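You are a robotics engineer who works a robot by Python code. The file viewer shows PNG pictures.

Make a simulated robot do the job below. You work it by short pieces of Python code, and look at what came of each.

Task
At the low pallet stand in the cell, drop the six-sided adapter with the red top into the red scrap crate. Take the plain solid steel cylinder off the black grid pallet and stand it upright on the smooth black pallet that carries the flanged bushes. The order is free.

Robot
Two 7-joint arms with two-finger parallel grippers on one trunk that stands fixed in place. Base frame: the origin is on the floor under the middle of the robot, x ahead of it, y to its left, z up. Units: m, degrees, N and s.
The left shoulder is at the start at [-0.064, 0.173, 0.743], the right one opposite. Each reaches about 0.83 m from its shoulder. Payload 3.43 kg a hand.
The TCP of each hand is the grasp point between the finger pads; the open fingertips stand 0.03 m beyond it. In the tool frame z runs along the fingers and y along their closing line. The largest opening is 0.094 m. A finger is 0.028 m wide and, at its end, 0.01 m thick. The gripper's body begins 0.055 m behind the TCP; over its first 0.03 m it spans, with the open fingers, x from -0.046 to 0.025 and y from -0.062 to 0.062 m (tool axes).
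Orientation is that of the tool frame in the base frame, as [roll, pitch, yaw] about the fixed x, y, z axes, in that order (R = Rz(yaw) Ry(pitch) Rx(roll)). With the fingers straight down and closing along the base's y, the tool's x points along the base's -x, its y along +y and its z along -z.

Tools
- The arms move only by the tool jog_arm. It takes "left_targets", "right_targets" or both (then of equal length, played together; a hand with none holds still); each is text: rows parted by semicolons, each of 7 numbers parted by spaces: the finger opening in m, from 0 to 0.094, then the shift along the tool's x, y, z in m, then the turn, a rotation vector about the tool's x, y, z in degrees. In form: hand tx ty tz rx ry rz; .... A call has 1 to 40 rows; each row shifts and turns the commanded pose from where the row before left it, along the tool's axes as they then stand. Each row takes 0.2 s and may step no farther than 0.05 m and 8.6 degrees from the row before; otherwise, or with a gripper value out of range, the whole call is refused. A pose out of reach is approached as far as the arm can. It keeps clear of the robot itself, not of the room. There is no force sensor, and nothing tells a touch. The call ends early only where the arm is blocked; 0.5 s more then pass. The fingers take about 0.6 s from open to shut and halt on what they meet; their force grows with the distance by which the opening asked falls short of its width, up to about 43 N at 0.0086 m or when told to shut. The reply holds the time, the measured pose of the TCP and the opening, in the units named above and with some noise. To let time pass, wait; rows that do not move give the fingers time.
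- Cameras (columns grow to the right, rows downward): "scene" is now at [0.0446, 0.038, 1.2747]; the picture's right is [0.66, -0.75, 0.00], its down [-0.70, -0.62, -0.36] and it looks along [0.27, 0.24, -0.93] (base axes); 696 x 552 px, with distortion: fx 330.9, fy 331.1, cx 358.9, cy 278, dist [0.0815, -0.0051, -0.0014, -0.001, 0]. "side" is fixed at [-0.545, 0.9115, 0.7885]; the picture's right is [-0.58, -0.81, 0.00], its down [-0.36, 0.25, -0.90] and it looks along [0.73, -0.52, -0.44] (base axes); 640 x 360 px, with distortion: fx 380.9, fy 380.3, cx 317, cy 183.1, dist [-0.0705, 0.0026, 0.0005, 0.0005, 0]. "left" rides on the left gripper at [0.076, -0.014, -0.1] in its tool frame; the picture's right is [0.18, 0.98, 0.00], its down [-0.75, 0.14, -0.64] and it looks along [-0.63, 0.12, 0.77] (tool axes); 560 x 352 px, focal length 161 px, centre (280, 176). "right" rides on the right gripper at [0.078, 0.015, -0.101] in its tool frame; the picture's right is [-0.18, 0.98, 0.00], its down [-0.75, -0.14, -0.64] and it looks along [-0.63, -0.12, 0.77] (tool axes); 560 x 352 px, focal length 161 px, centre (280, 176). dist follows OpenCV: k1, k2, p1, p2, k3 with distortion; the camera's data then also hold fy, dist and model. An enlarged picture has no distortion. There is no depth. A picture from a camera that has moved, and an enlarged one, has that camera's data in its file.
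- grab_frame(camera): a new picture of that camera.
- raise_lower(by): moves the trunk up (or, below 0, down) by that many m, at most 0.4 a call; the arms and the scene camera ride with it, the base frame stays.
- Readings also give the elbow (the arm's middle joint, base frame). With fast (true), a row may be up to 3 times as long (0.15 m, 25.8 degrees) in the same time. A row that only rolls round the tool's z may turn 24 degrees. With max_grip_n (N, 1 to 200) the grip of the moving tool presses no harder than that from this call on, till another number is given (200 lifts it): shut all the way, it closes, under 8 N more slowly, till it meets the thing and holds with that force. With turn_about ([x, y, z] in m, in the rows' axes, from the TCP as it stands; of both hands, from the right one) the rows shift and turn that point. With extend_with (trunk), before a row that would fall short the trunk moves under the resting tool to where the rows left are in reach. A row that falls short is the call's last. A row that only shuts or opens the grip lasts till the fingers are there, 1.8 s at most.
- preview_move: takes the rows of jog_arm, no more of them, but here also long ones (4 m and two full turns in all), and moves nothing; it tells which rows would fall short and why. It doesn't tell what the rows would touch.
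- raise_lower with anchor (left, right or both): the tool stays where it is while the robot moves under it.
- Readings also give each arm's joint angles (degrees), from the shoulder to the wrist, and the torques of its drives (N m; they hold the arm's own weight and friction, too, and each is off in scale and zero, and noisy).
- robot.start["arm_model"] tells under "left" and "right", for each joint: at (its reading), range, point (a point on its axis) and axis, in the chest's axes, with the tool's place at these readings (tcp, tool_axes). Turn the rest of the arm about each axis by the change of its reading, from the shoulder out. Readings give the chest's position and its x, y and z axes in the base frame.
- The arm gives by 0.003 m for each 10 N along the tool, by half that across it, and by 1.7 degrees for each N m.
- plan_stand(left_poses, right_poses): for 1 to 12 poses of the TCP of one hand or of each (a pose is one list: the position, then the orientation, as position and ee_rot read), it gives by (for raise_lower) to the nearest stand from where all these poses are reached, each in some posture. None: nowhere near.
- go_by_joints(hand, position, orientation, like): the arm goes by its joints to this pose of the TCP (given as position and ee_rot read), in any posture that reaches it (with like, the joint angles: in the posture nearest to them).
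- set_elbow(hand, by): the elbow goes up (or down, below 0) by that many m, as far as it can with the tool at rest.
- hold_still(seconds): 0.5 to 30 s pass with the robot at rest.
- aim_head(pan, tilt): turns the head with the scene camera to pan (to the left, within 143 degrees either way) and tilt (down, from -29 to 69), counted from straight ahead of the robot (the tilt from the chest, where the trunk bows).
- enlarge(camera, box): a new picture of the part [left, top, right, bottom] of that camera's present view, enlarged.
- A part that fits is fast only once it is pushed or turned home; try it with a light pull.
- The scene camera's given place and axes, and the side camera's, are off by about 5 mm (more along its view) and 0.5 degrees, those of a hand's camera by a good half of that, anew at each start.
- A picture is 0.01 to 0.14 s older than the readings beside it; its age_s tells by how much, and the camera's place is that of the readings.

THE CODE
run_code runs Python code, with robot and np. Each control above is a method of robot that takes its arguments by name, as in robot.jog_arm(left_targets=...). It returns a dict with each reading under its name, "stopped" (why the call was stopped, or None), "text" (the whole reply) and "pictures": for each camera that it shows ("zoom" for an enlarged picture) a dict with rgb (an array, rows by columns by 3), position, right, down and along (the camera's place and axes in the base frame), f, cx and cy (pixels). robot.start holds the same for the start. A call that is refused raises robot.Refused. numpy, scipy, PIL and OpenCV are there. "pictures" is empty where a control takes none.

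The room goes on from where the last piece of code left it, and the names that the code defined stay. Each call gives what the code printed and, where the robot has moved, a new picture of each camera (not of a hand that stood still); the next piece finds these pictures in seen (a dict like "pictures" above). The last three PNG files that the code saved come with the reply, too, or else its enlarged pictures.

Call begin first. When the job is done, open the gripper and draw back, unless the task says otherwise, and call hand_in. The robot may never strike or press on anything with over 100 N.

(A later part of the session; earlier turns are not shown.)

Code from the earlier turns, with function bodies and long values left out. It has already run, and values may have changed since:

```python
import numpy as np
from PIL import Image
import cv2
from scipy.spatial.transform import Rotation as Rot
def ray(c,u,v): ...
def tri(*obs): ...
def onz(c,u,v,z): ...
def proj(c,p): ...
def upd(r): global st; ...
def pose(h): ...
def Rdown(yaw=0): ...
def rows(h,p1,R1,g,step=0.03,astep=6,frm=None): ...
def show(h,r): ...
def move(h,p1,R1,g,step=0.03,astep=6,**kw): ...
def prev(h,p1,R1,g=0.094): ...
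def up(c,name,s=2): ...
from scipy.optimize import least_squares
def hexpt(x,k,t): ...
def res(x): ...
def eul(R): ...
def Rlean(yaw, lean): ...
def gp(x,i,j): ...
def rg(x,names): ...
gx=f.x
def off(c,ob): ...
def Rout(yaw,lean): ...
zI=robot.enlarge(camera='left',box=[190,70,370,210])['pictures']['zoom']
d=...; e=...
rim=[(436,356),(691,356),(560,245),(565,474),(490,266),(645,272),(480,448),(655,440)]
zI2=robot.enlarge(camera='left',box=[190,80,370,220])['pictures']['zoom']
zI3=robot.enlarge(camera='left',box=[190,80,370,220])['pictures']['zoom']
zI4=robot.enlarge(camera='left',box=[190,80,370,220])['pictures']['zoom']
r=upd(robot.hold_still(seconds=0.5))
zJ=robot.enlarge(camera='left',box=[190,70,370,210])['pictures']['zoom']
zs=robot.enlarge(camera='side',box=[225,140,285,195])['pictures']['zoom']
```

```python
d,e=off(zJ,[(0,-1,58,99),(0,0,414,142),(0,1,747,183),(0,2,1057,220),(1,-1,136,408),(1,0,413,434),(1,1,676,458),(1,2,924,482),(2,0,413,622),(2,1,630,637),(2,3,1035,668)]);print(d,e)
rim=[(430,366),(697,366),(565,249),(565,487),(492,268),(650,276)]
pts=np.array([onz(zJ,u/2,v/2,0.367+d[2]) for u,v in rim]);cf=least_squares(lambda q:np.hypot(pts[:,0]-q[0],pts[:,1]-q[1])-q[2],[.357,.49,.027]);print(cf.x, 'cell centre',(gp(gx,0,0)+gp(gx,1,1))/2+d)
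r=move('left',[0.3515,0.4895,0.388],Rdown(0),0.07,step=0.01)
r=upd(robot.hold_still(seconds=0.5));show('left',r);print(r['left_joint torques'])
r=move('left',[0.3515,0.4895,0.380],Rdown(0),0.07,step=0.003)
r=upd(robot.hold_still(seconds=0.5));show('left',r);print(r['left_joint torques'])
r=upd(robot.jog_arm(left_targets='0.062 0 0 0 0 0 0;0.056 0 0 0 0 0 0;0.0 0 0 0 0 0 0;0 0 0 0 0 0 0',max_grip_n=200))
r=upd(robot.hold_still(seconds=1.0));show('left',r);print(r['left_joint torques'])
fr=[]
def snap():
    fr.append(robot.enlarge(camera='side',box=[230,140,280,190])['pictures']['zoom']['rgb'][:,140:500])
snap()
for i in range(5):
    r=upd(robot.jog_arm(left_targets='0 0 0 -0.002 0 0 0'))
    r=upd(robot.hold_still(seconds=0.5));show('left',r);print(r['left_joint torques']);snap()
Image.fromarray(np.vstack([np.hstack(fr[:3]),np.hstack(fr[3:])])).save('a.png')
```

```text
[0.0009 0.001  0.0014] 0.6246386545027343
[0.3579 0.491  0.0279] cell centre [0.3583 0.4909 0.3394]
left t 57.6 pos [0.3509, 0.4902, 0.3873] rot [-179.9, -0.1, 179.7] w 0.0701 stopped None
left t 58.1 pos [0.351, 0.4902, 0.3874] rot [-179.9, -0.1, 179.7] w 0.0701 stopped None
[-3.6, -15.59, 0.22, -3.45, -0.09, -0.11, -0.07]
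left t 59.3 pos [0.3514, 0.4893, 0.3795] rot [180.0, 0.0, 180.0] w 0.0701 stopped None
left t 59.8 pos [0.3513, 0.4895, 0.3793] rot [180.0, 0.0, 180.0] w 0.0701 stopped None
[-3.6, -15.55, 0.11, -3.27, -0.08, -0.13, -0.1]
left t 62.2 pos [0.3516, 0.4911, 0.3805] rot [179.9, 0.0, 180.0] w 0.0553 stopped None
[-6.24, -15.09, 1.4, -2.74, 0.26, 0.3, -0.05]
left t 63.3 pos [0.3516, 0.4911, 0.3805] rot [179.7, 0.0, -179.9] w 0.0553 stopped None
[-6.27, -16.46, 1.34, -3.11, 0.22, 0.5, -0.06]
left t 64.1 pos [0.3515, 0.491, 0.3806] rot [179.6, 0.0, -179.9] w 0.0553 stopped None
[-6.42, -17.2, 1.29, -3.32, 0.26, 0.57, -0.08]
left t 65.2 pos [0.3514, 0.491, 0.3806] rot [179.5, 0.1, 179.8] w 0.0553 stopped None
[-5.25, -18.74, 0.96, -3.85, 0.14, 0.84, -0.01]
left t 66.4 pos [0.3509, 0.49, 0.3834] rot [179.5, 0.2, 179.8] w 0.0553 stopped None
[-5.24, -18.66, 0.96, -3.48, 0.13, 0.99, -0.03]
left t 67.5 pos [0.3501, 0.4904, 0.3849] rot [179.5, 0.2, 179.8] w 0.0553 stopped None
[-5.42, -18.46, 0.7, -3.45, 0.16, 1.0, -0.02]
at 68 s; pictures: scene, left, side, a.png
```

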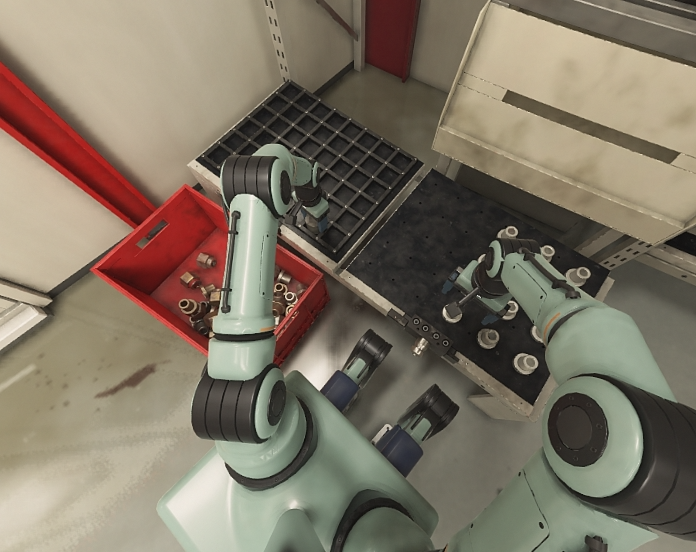

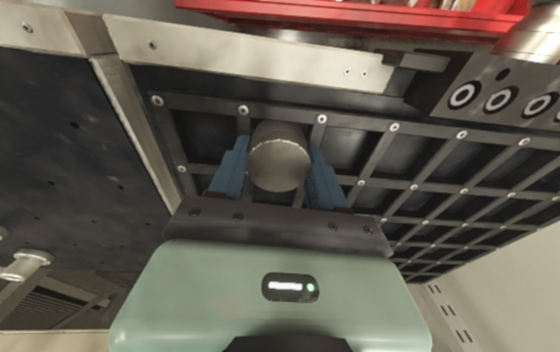

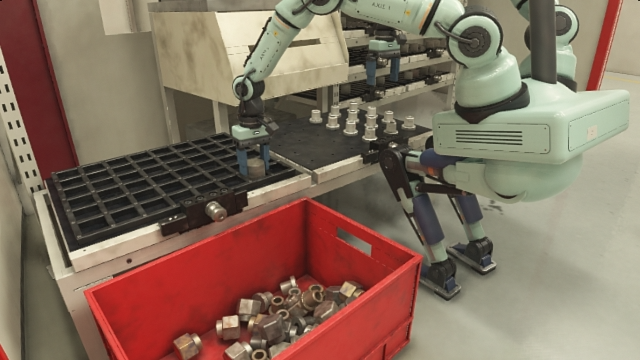

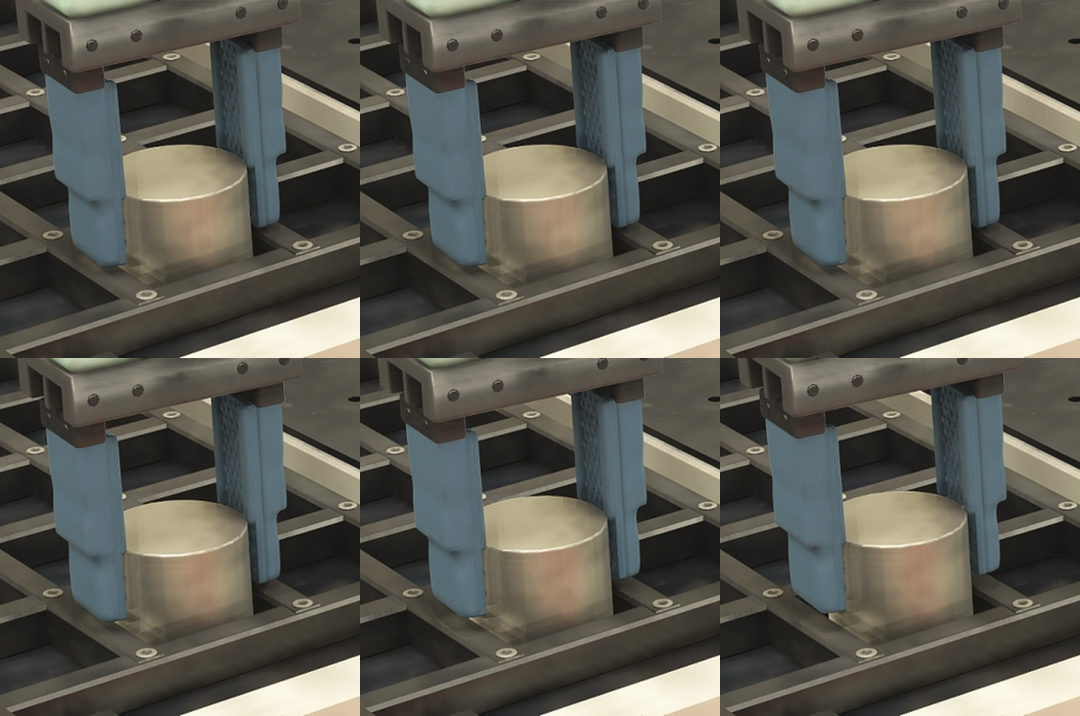

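```python
def jac(h,r):
    m=robot.start['arm_model'][h];q=np.radians(np.array(r[h+'_joint angles'])-m['at'])
    T=np.eye(4);ax=[];pt=[]
    for i in range(7):
        a=np.array(m['axis'][i]);o=np.array(m['point'][i])
        ax.append(T[:3,:3]@a);pt.append(T[:3,:3]@o+T[:3,3])
        Ri=Rot.from_rotvec(a/np.linalg.norm(a)*q[i]).as_matrix();Ti=np.eye(4);Ti[:3,:3]=Ri;Ti[:3,3]=o-Ri@o;T=T@Ti
    tcp=T[:3,:3]@m['tcp']+T[:3,3];Cx=np.array(r['chest axes']).T
    J=np.array([np.r_[Cx@np.cross(a,tcp-o),Cx@a] for a,o in zip(ax,pt)])
    return J,Cx@tcp+r['chest position']
tau0=np.array([-3.5,-15.5,0.16,-3.42,-0.08,-0.12,-0.09])
def force(r,t0=None,tau=None):
    J,tcp=jac('left',r);dt=np.array(r['left_joint torques'] if tau is None else tau)-(tau0 if t0 is None else t0)
    W=np.array([.2,.25,.12,.15,.04,.05,.03])
    Jf=J[:,:3]+np.cross(J[:,3:],[0,0,-0.03])
    F=np.linalg.lstsq(Jf/W[:,None],-dt/W,rcond=None)[0]
    return F,np.round(-Jf@F-dt,2)
print(jac('left',r)[1])
for t in ([-4.81,-14.98,0.78,-2.74,0.14,0.41,-0.07],[-6.24,-15.09,1.4,-2.74,0.26,0.3,-0.05],[-6.42,-17.2,1.29,-3.32,0.26,0.57,-0.08],[-5.25,-18.74,0.96,-3.85,0.14,0.84,-0.01],[-5.42,-18.46,0.7,-3.45,0.16,1.0,-0.02]):
    print(force(r,tau=t))
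zK=robot.enlarge(camera='left',box=[190,80,370,220])['pictures']['zoom'];up(zK,'a.png')
```

```text
[0.3513 0.4898 0.3851]
(array([ 0.9374,  2.5757, -1.276 ]), array([ 0.43, -0.22,  0.15,  0.14,  0.01, -0.02, -0.02]))
(array([-0.1122,  3.4662, -1.407 ]), array([ 1.  , -0.18,  0.26,  0.02,  0.07, -0.01, -0.04]))
(array([ 0.9406,  3.9573, -6.4173]), array([ 1.05, -0.25,  0.33,  0.08,  0.05, -0.02, -0.01]))
(array([  2.4155,   3.6311, -10.14  ]), array([ 0.38, -0.34,  0.11,  0.26,  0.02, -0.04, -0.08]))
(array([  3.0528,   3.9757, -10.0205]), array([ 0.67, -0.31,  0.3 ,  0.21, -0.01, -0.03, -0.07]))
at 68 s; pictures: a.png
```

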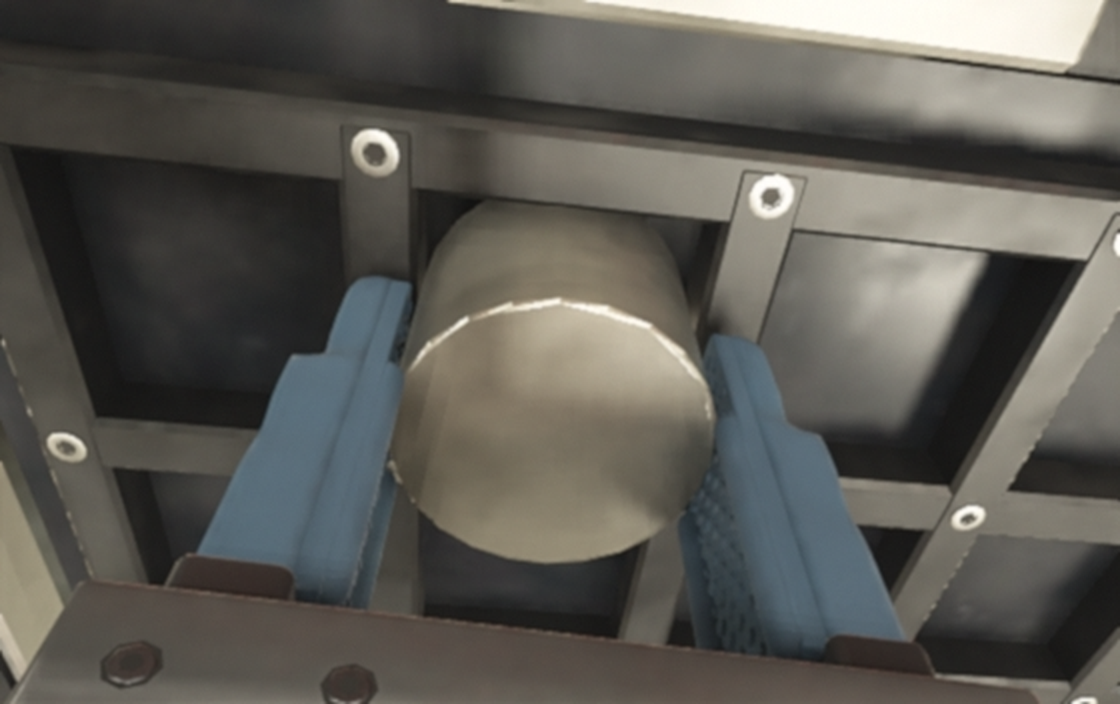

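```python
def rimrow():
    c=robot.enlarge(camera='left',box=[190,80,370,220])['pictures']['zoom']
    g=c['rgb'][:,265:295].astype(float).mean((1,2))
    dg=np.convolve(g,[1,1,0,-1,-1],'same')
    return c,int(np.argmin(dg[240:300])+240),int(np.argmax(g[110:190])+110)
print(rimrow()[1:])
r=upd(robot.jog_arm(left_targets='0 -0.001 0.0012 0 0 0 0'))
r=upd(robot.hold_still(seconds=0.5));show('left',r);F,_=force(r);print(F,rimrow()[1:])
fr=[]
for i in range(6):
    dx=np.clip(F[0]*0.0002,-0.0007,0.0007);dy=np.clip(F[1]*0.0002,-0.0007,0.0007)
    r=upd(robot.jog_arm(left_targets='0 %.5f %.5f -0.002 0 0 0'%(-dx,dy)))
    r=upd(robot.hold_still(seconds=0.5));show('left',r);F,_=force(r);c,a,b=rimrow();print(F,a,b);snap()
    if a<274 or r['left_gripper_width']<0.053:break
while len(fr)<6:fr.append(fr[-1]*0)
Image.fromarray(np.vstack([np.hstack(fr[:3]),np.hstack(fr[3:])])).save('a.png');up(c,'b.png')
```

```text
(281, 152)
left t 68.7 pos [0.3528, 0.4914, 0.3858] rot [179.7, 0.0, 179.9] w 0.0553 stopped None
[-0.355   1.679  -8.5757] (281, 152)
left t 69.8 pos [0.3514, 0.492, 0.3886] rot [179.8, 0.0, 179.9] w 0.0553 stopped None
[-0.1343  0.5889 -7.7721] 281 152
left t 70.6 pos [0.3528, 0.491, 0.39] rot [179.8, 0.0, 179.9] w 0.0553 stopped None
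[ 0.0039  0.2502 -7.8338] 281 152
left t 71.7 pos [0.3519, 0.4915, 0.3915] rot [179.6, 0.1, -180.0] w 0.0553 stopped None
[-0.2945  2.0049 -8.7103] 281 152
left t 72.8 pos [0.3534, 0.4907, 0.3944] rot [179.8, 0.0, -180.0] w 0.0553 stopped None
[-0.059   0.1232 -8.21  ] 281 152
left t 73.9 pos [0.3527, 0.491, 0.3952] rot [179.8, 0.0, -180.0] w 0.0553 stopped None
[-0.3522  0.0029 -7.3529] 281 152
left t 75.4 pos [0.3533, 0.4912, 0.4017] rot [179.8, 0.0, -180.0] w 0.0554 stopped None
[ 0.009   0.0296 -7.8438] 281 152
at 75 s; pictures: scene, left, side, a.png, b.png
```

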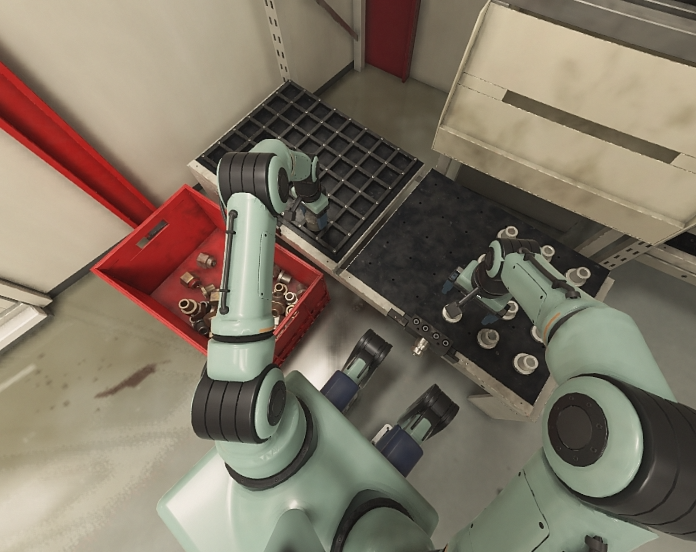

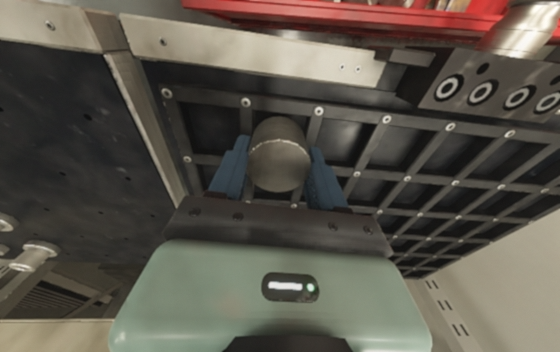

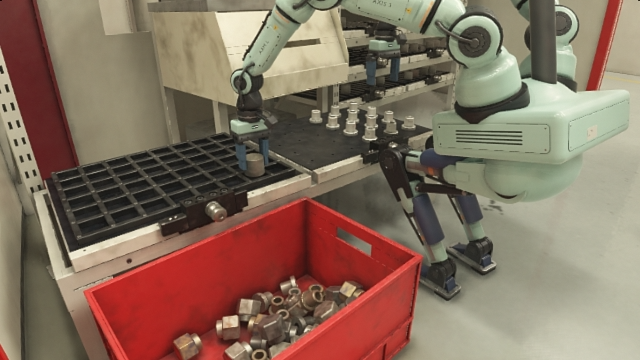

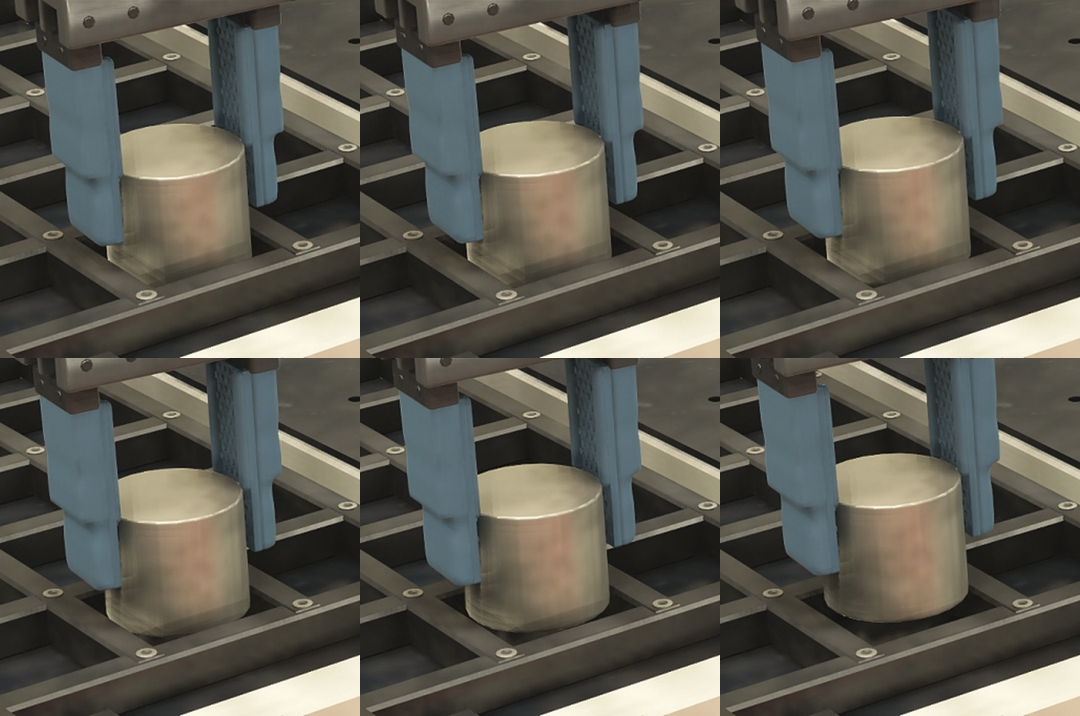

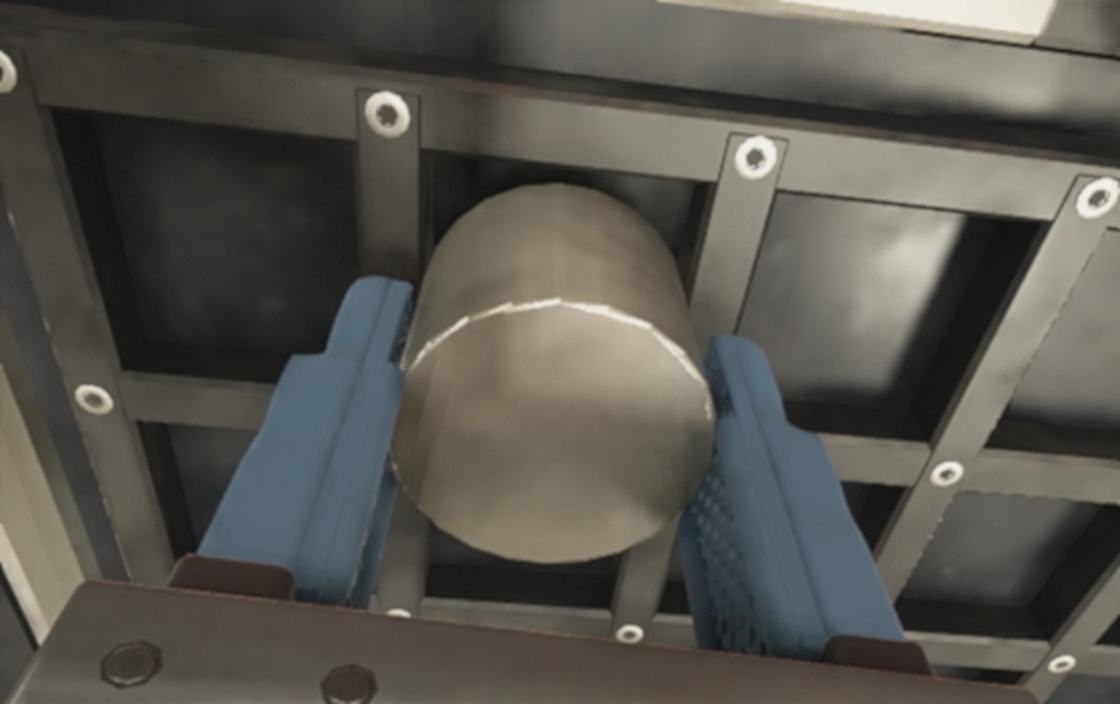

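```python
r=upd(robot.jog_arm(left_targets=';'.join(['0 0 0 -0.002 0 0 0']*2+['0 0 0 -0.003 0 0 0']*8+['0 0 0 -0.002 0 0 0'])))
r=upd(robot.hold_still(seconds=0.5));show('left',r);print(force(r)[0],rimrow()[1:])
sc=robot.grab_frame(camera='scene')['pictures']['scene']
for uv in [(346,270),(433,170),(607,270),(532,403),(451,314),(509,235)]:print(uv,onz(sc,*uv,0.332))
zp=robot.enlarge(camera='scene',box=[330,160,560,360])['pictures']['zoom']
im=zp['rgb'].copy();q=proj(zp,[0.44,0.22,0.332]);cv2.circle(im,tuple(int(a) for a in q),28,(0,255,0),1);Image.fromarray(im).save('a.png')
prev('left',[0.44,0.22,0.43],Rdown(0),0)
```

```text
left t 78.4 pos [0.3526, 0.4928, 0.4312] rot [179.8, 0.0, -180.0] w 0.0554 stopped None
[-0.2328 -0.1225 -7.691 ] (281, 152)
(346, 270) [0.3103 0.3234 0.332 ]
(433, 170) [0.7762 0.3494 0.332 ]
(607, 270) [ 0.8148 -0.2471  0.332 ]
(532, 403) [ 0.3544 -0.2806  0.332 ]
(451, 314) [0.4092 0.0066 0.332 ]
(509, 235) [0.733  0.0234 0.332 ]
every row is in reach
at 78 s; pictures: scene, left, side, a.png
```

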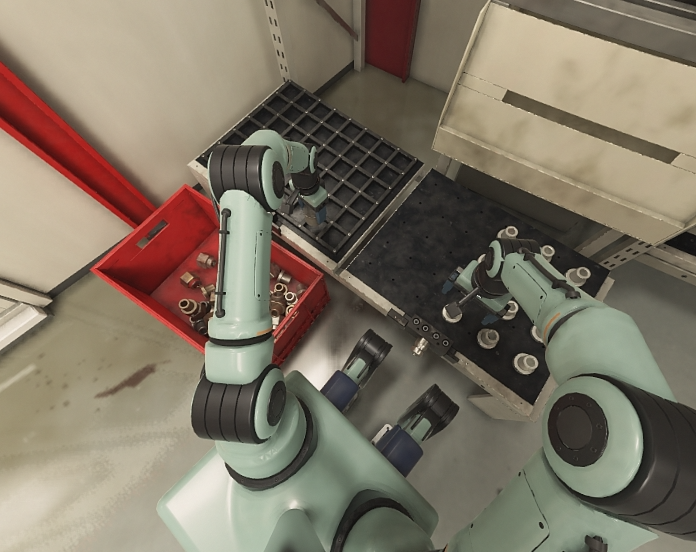

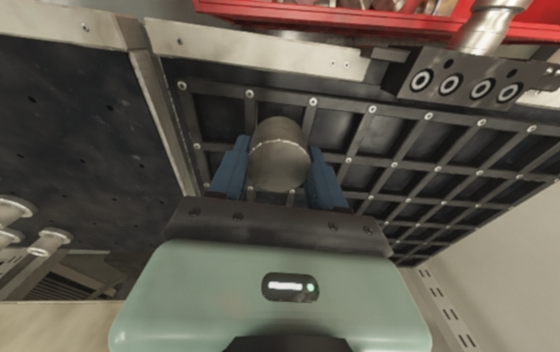

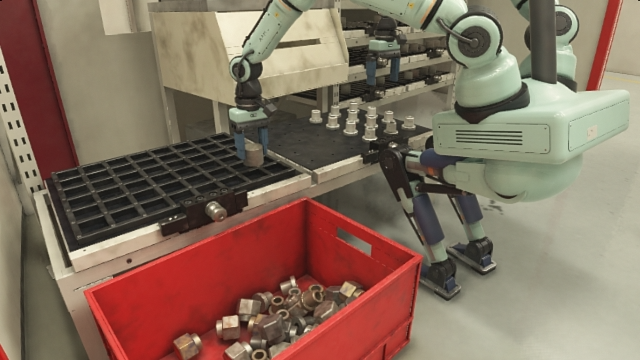

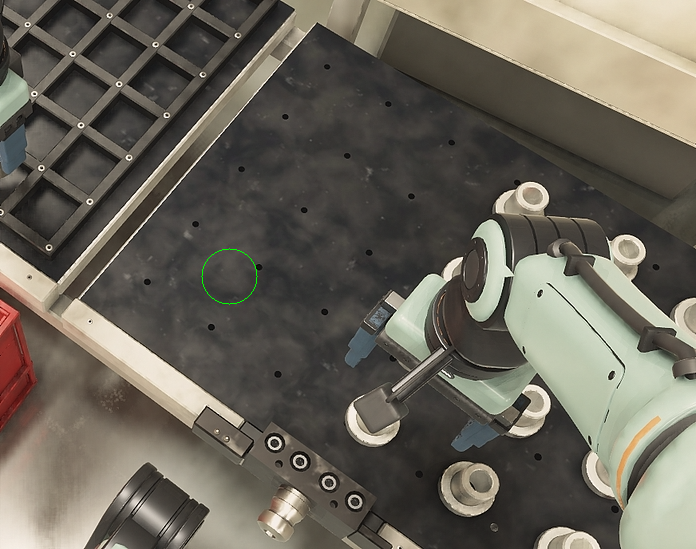

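```python
p,R=pose('left');dp=np.array([0.425,0.23,p[2]])-p
n=36;s=np.linspace(0,1,n+1);s=3*s**2-2*s**3
rs=['0 %.5f %.5f 0 0 0 0'%(-dp[0]*a,dp[1]*a) for a in np.diff(s)]
r=upd(robot.jog_arm(left_targets=';'.join(rs)));show('left',r)
r=upd(robot.hold_still(seconds=0.5));show('left',r);print(r['left_joint torques'],rimrow()[1:])
zs=robot.enlarge(camera='side',box=[270,100,380,190])['pictures']['zoom'];up(zs,'b.png')
```

```text
left t 85.9 pos [0.4251, 0.2298, 0.4298] rot [179.8, 0.0, -180.0] w 0.0554 stopped None
left t 86.4 pos [0.4251, 0.2296, 0.4298] rot [179.8, 0.0, -180.0] w 0.0554 stopped None
[-8.82, -17.22, 0.96, -4.93, -0.1, -0.12, -0.09] (280, 152)
at 86 s; pictures: scene, left, side, b.png
```

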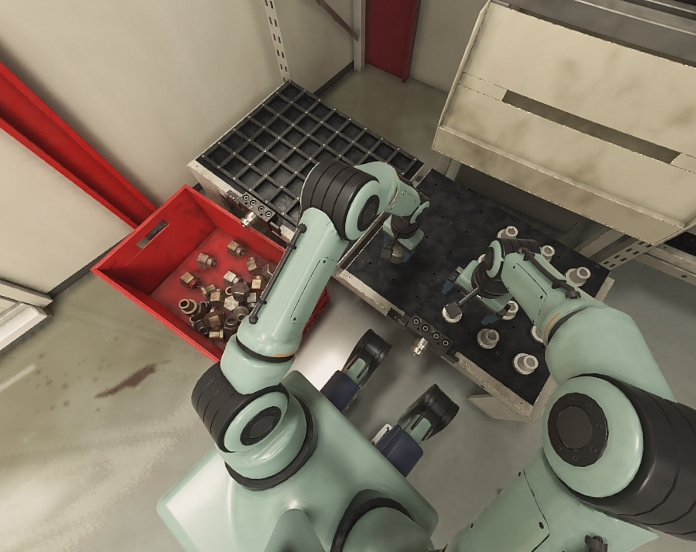

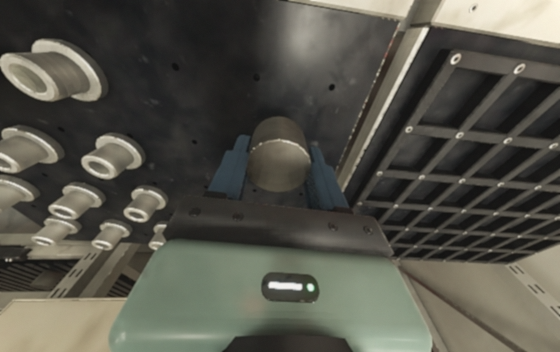

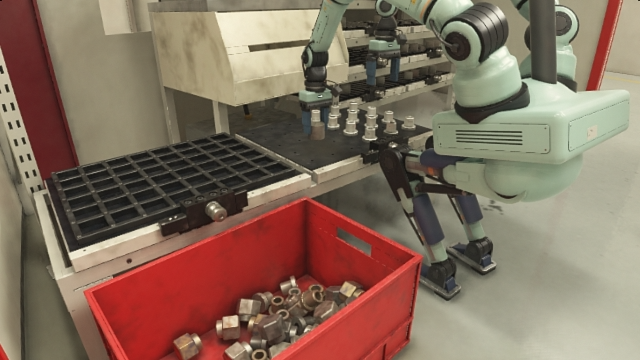

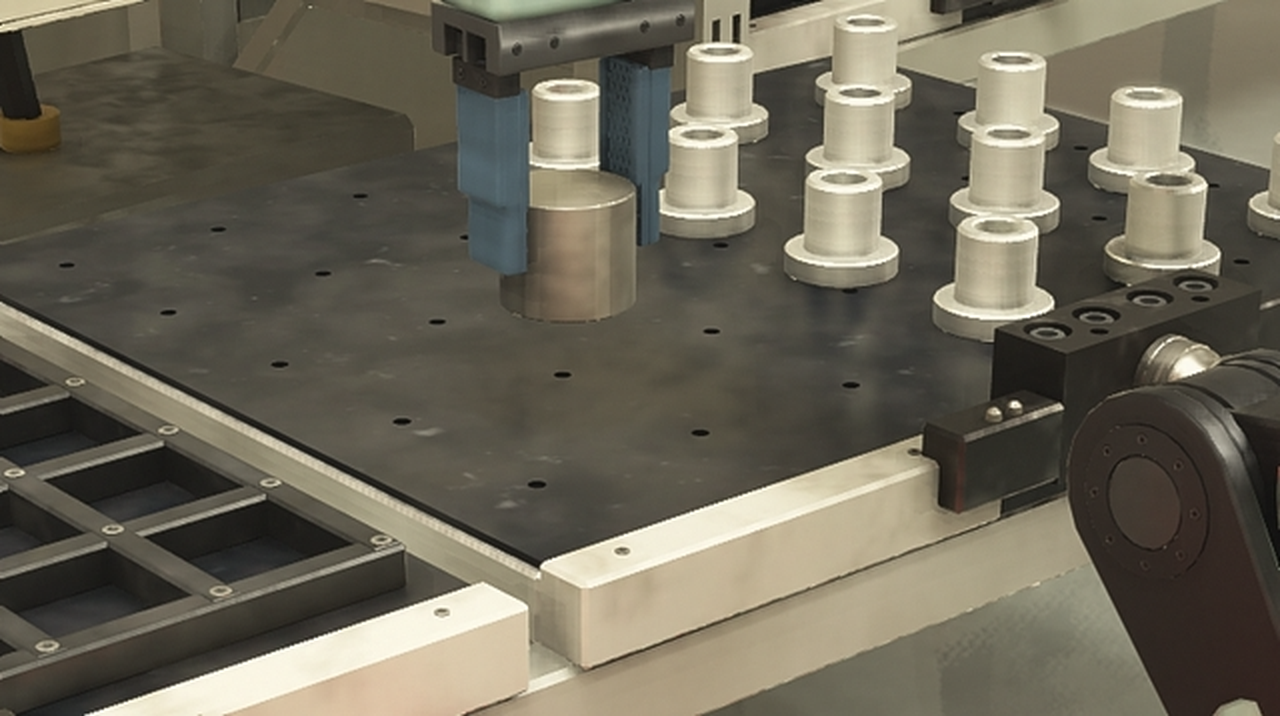

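```python
r=upd(robot.jog_arm(left_targets=';'.join(['0 0 0 0.002 0 0 0']+['0 0 0 0.004 0 0 0']*7+['0 0 0 0.002 0 0 0']*2)))
ts=[]
for i in range(2):
    r=upd(robot.hold_still(seconds=0.5));ts.append(r['left_joint torques'])
t1=np.mean(ts,0);show('left',r);print(t1,rimrow()[1:])
for i in range(14):
    r=upd(robot.jog_arm(left_targets='0 0 0 0.002 0 0 0'))
    r=upd(robot.hold_still(seconds=0.5));F,_=force(r,t1);print(r['left_position'],r['left_ee_rot'],F)
    if F[2]>6:break
c,a,b=rimrow();print(a,b)
zs=robot.enlarge(camera='side',box=[285,110,355,175])['pictures']['zoom'];up(zs,'b.png')
```

```text
left t 89.8 pos [0.4265, 0.2293, 0.3971] rot [179.8, 0.0, -180.0] w 0.0554 stopped None
[ -9.03  -17.415   0.805  -4.6    -0.09   -0.105  -0.095] (280, 152)
[0.4261, 0.2289, 0.3948] [179.8, 0.0, -180.0] [ 0.0124  0.0722 -0.2277]
[0.4261, 0.2279, 0.3928] [179.8, 0.0, -180.0] [ 0.1422  0.0082 -0.3194]
[0.4266, 0.2293, 0.3918] [179.8, 0.0, -180.0] [ 0.0857 -0.2725 -0.2485]
[0.4263, 0.2295, 0.3885] [179.8, 0.0, -180.0] [ 0.0968 -0.0626  0.2546]
[0.4249, 0.2286, 0.3883] [179.8, 0.0, -180.0] [ 0.1033 -0.1204  0.539 ]
[0.4248, 0.2295, 0.3846] [179.8, 0.0, -180.0] [ 0.0731  0.0257 -0.5668]
[0.4276, 0.229, 0.3839] [179.8, 0.0, -180.0] [ 0.1748 -0.1274 -0.3265]
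[0.4258, 0.2287, 0.3814] [179.8, 0.0, -180.0] [ 0.0952 -0.2155 -0.4413]
[0.4264, 0.2297, 0.3787] [179.9, 0.0, -180.0] [-0.174  -0.2319  0.9131]
[0.4264, 0.2297, 0.3787] [180.0, -0.1, 180.0] [-0.2223  0.0433  4.1586]
[0.4264, 0.2297, 0.3787] [179.9, -0.1, 180.0] [-1.0485 -0.1697  9.6578]
280 152
at 102 s; pictures: scene, left, side, b.png
```

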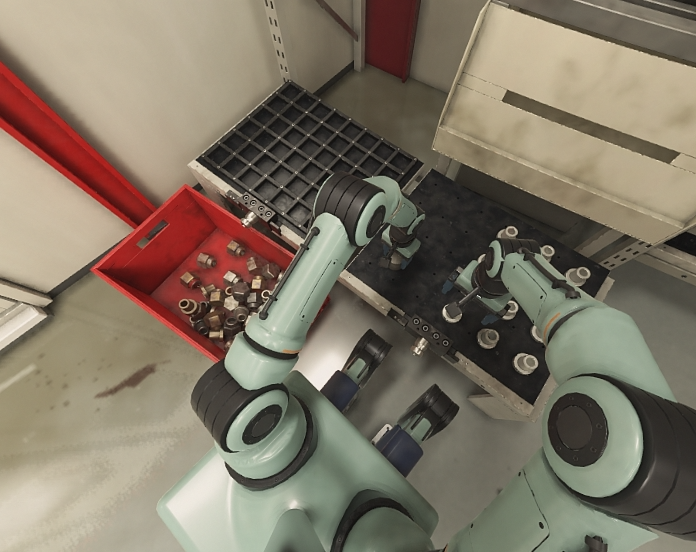

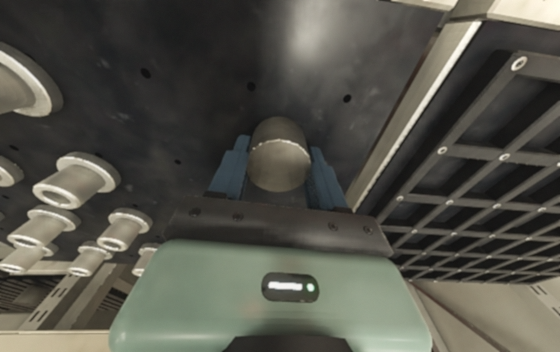

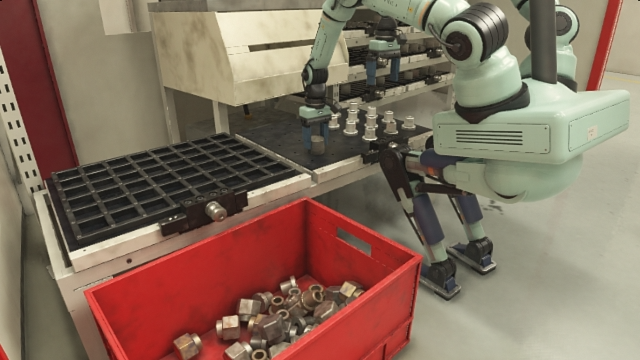

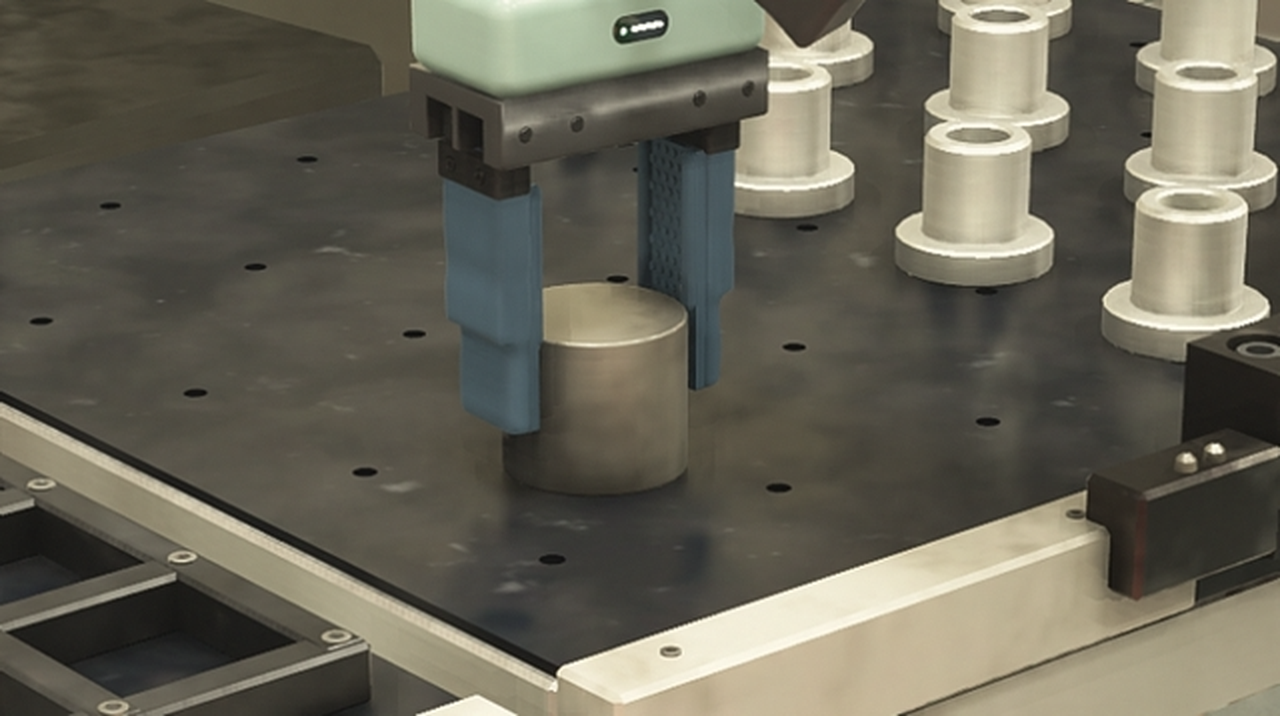

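```python
r=upd(robot.jog_arm(left_targets='0.06 0 0 0 0 0 0;0.075 0 0 0 0 0 0;0.094 0 0 0 0 0 0;0.094 0 0 0 0 0 0'));show('left',r)
p,R=pose('left')
r=move('left',p+[0,0,0.13],None,0.094,step=0.015)
r=move('left',[0.33,0.40,0.64],Rdown(0),0.094,step=0.025)
r=upd(robot.hold_still(seconds=2))
zs=robot.enlarge(camera='side',box=[230,90,440,200])['pictures']['zoom'];up(zs,'a.png')
zp=robot.enlarge(camera='scene',box=[330,160,560,360])['pictures']['zoom'];up(zp,'b.png',1)
zc3=robot.enlarge(camera='scene',box=[150,230,260,330])['pictures']['zoom'];up(zc3,'c.png',1)
```

```text
left t 103.1 pos [0.4266, 0.2284, 0.3751] rot [179.9, 0.0, 180.0] w 0.0939 stopped None
left t 105.5 pos [0.4255, 0.2303, 0.5041] rot [179.9, -0.1, 180.0] w 0.0939 stopped None
left t 108.0 pos [0.3283, 0.3979, 0.6396] rot [180.0, 0.0, 180.0] w 0.0939 stopped None
at 110 s; pictures: scene, left, side, a.png, b.png, c.png
```

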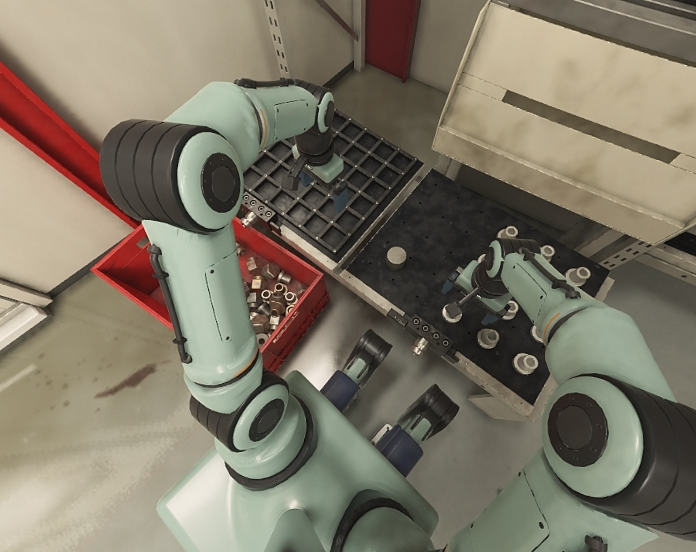

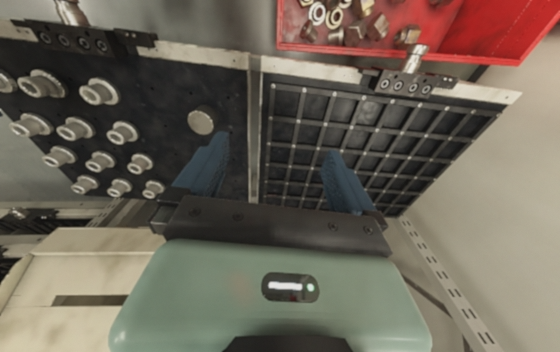

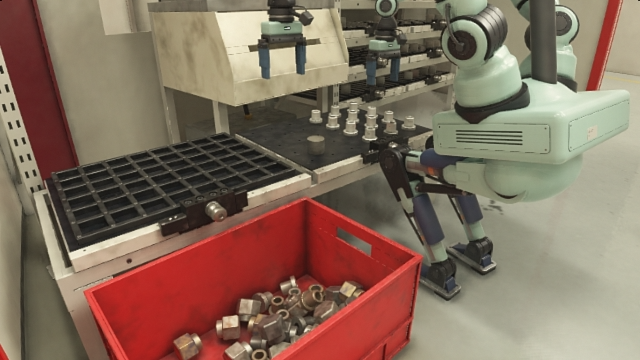

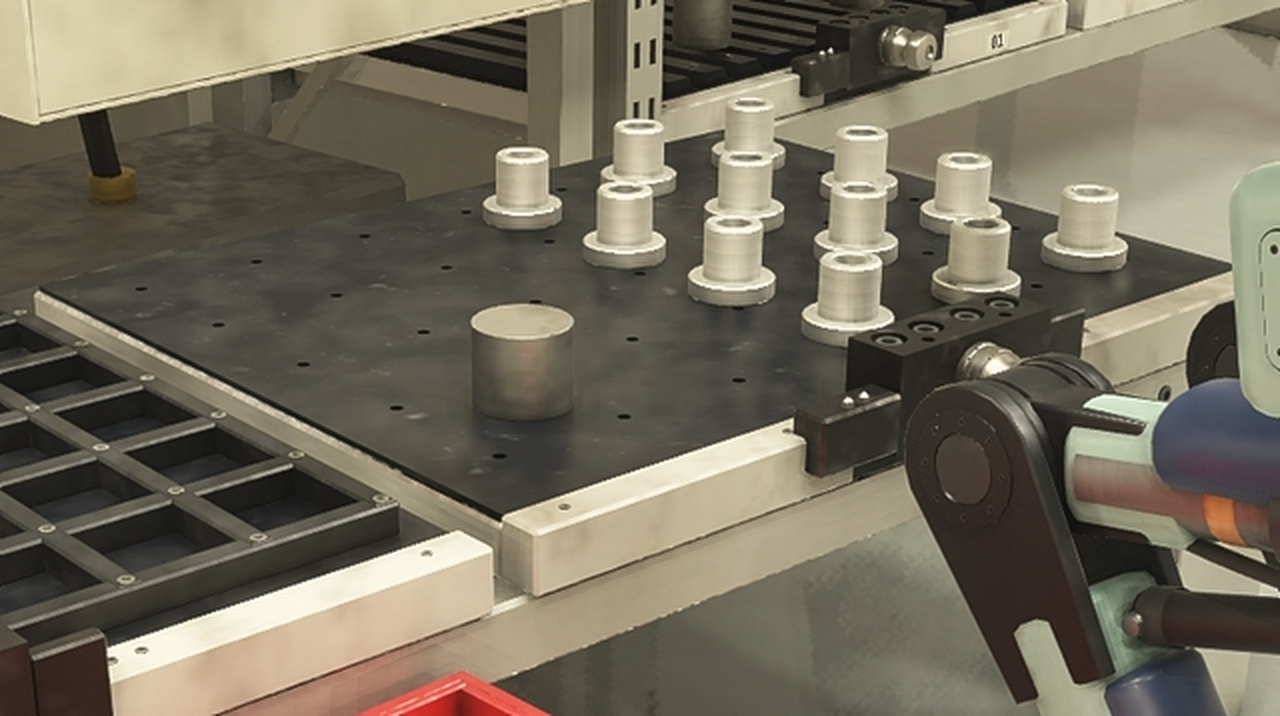

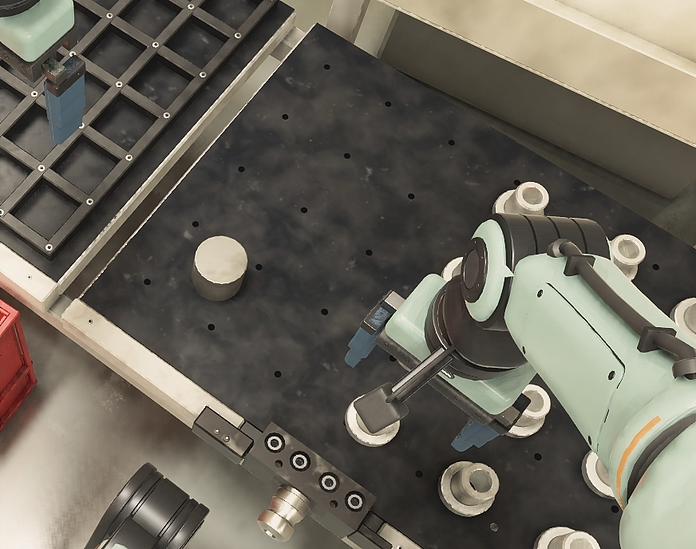

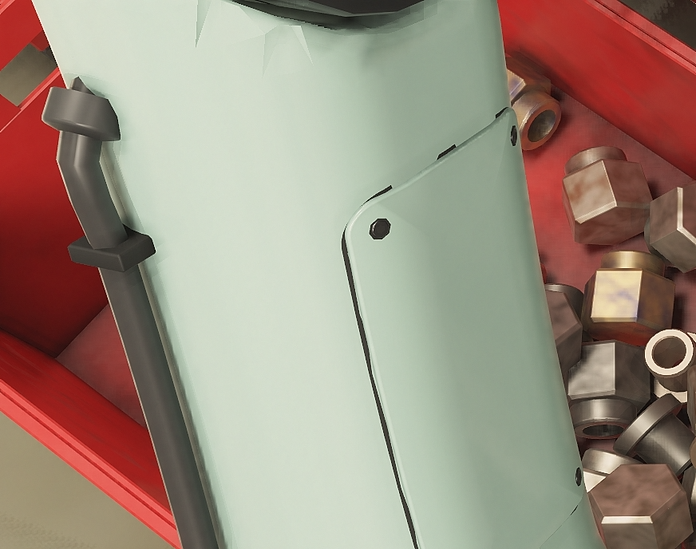

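Request:
hand_in()

```text
Handed in.
```

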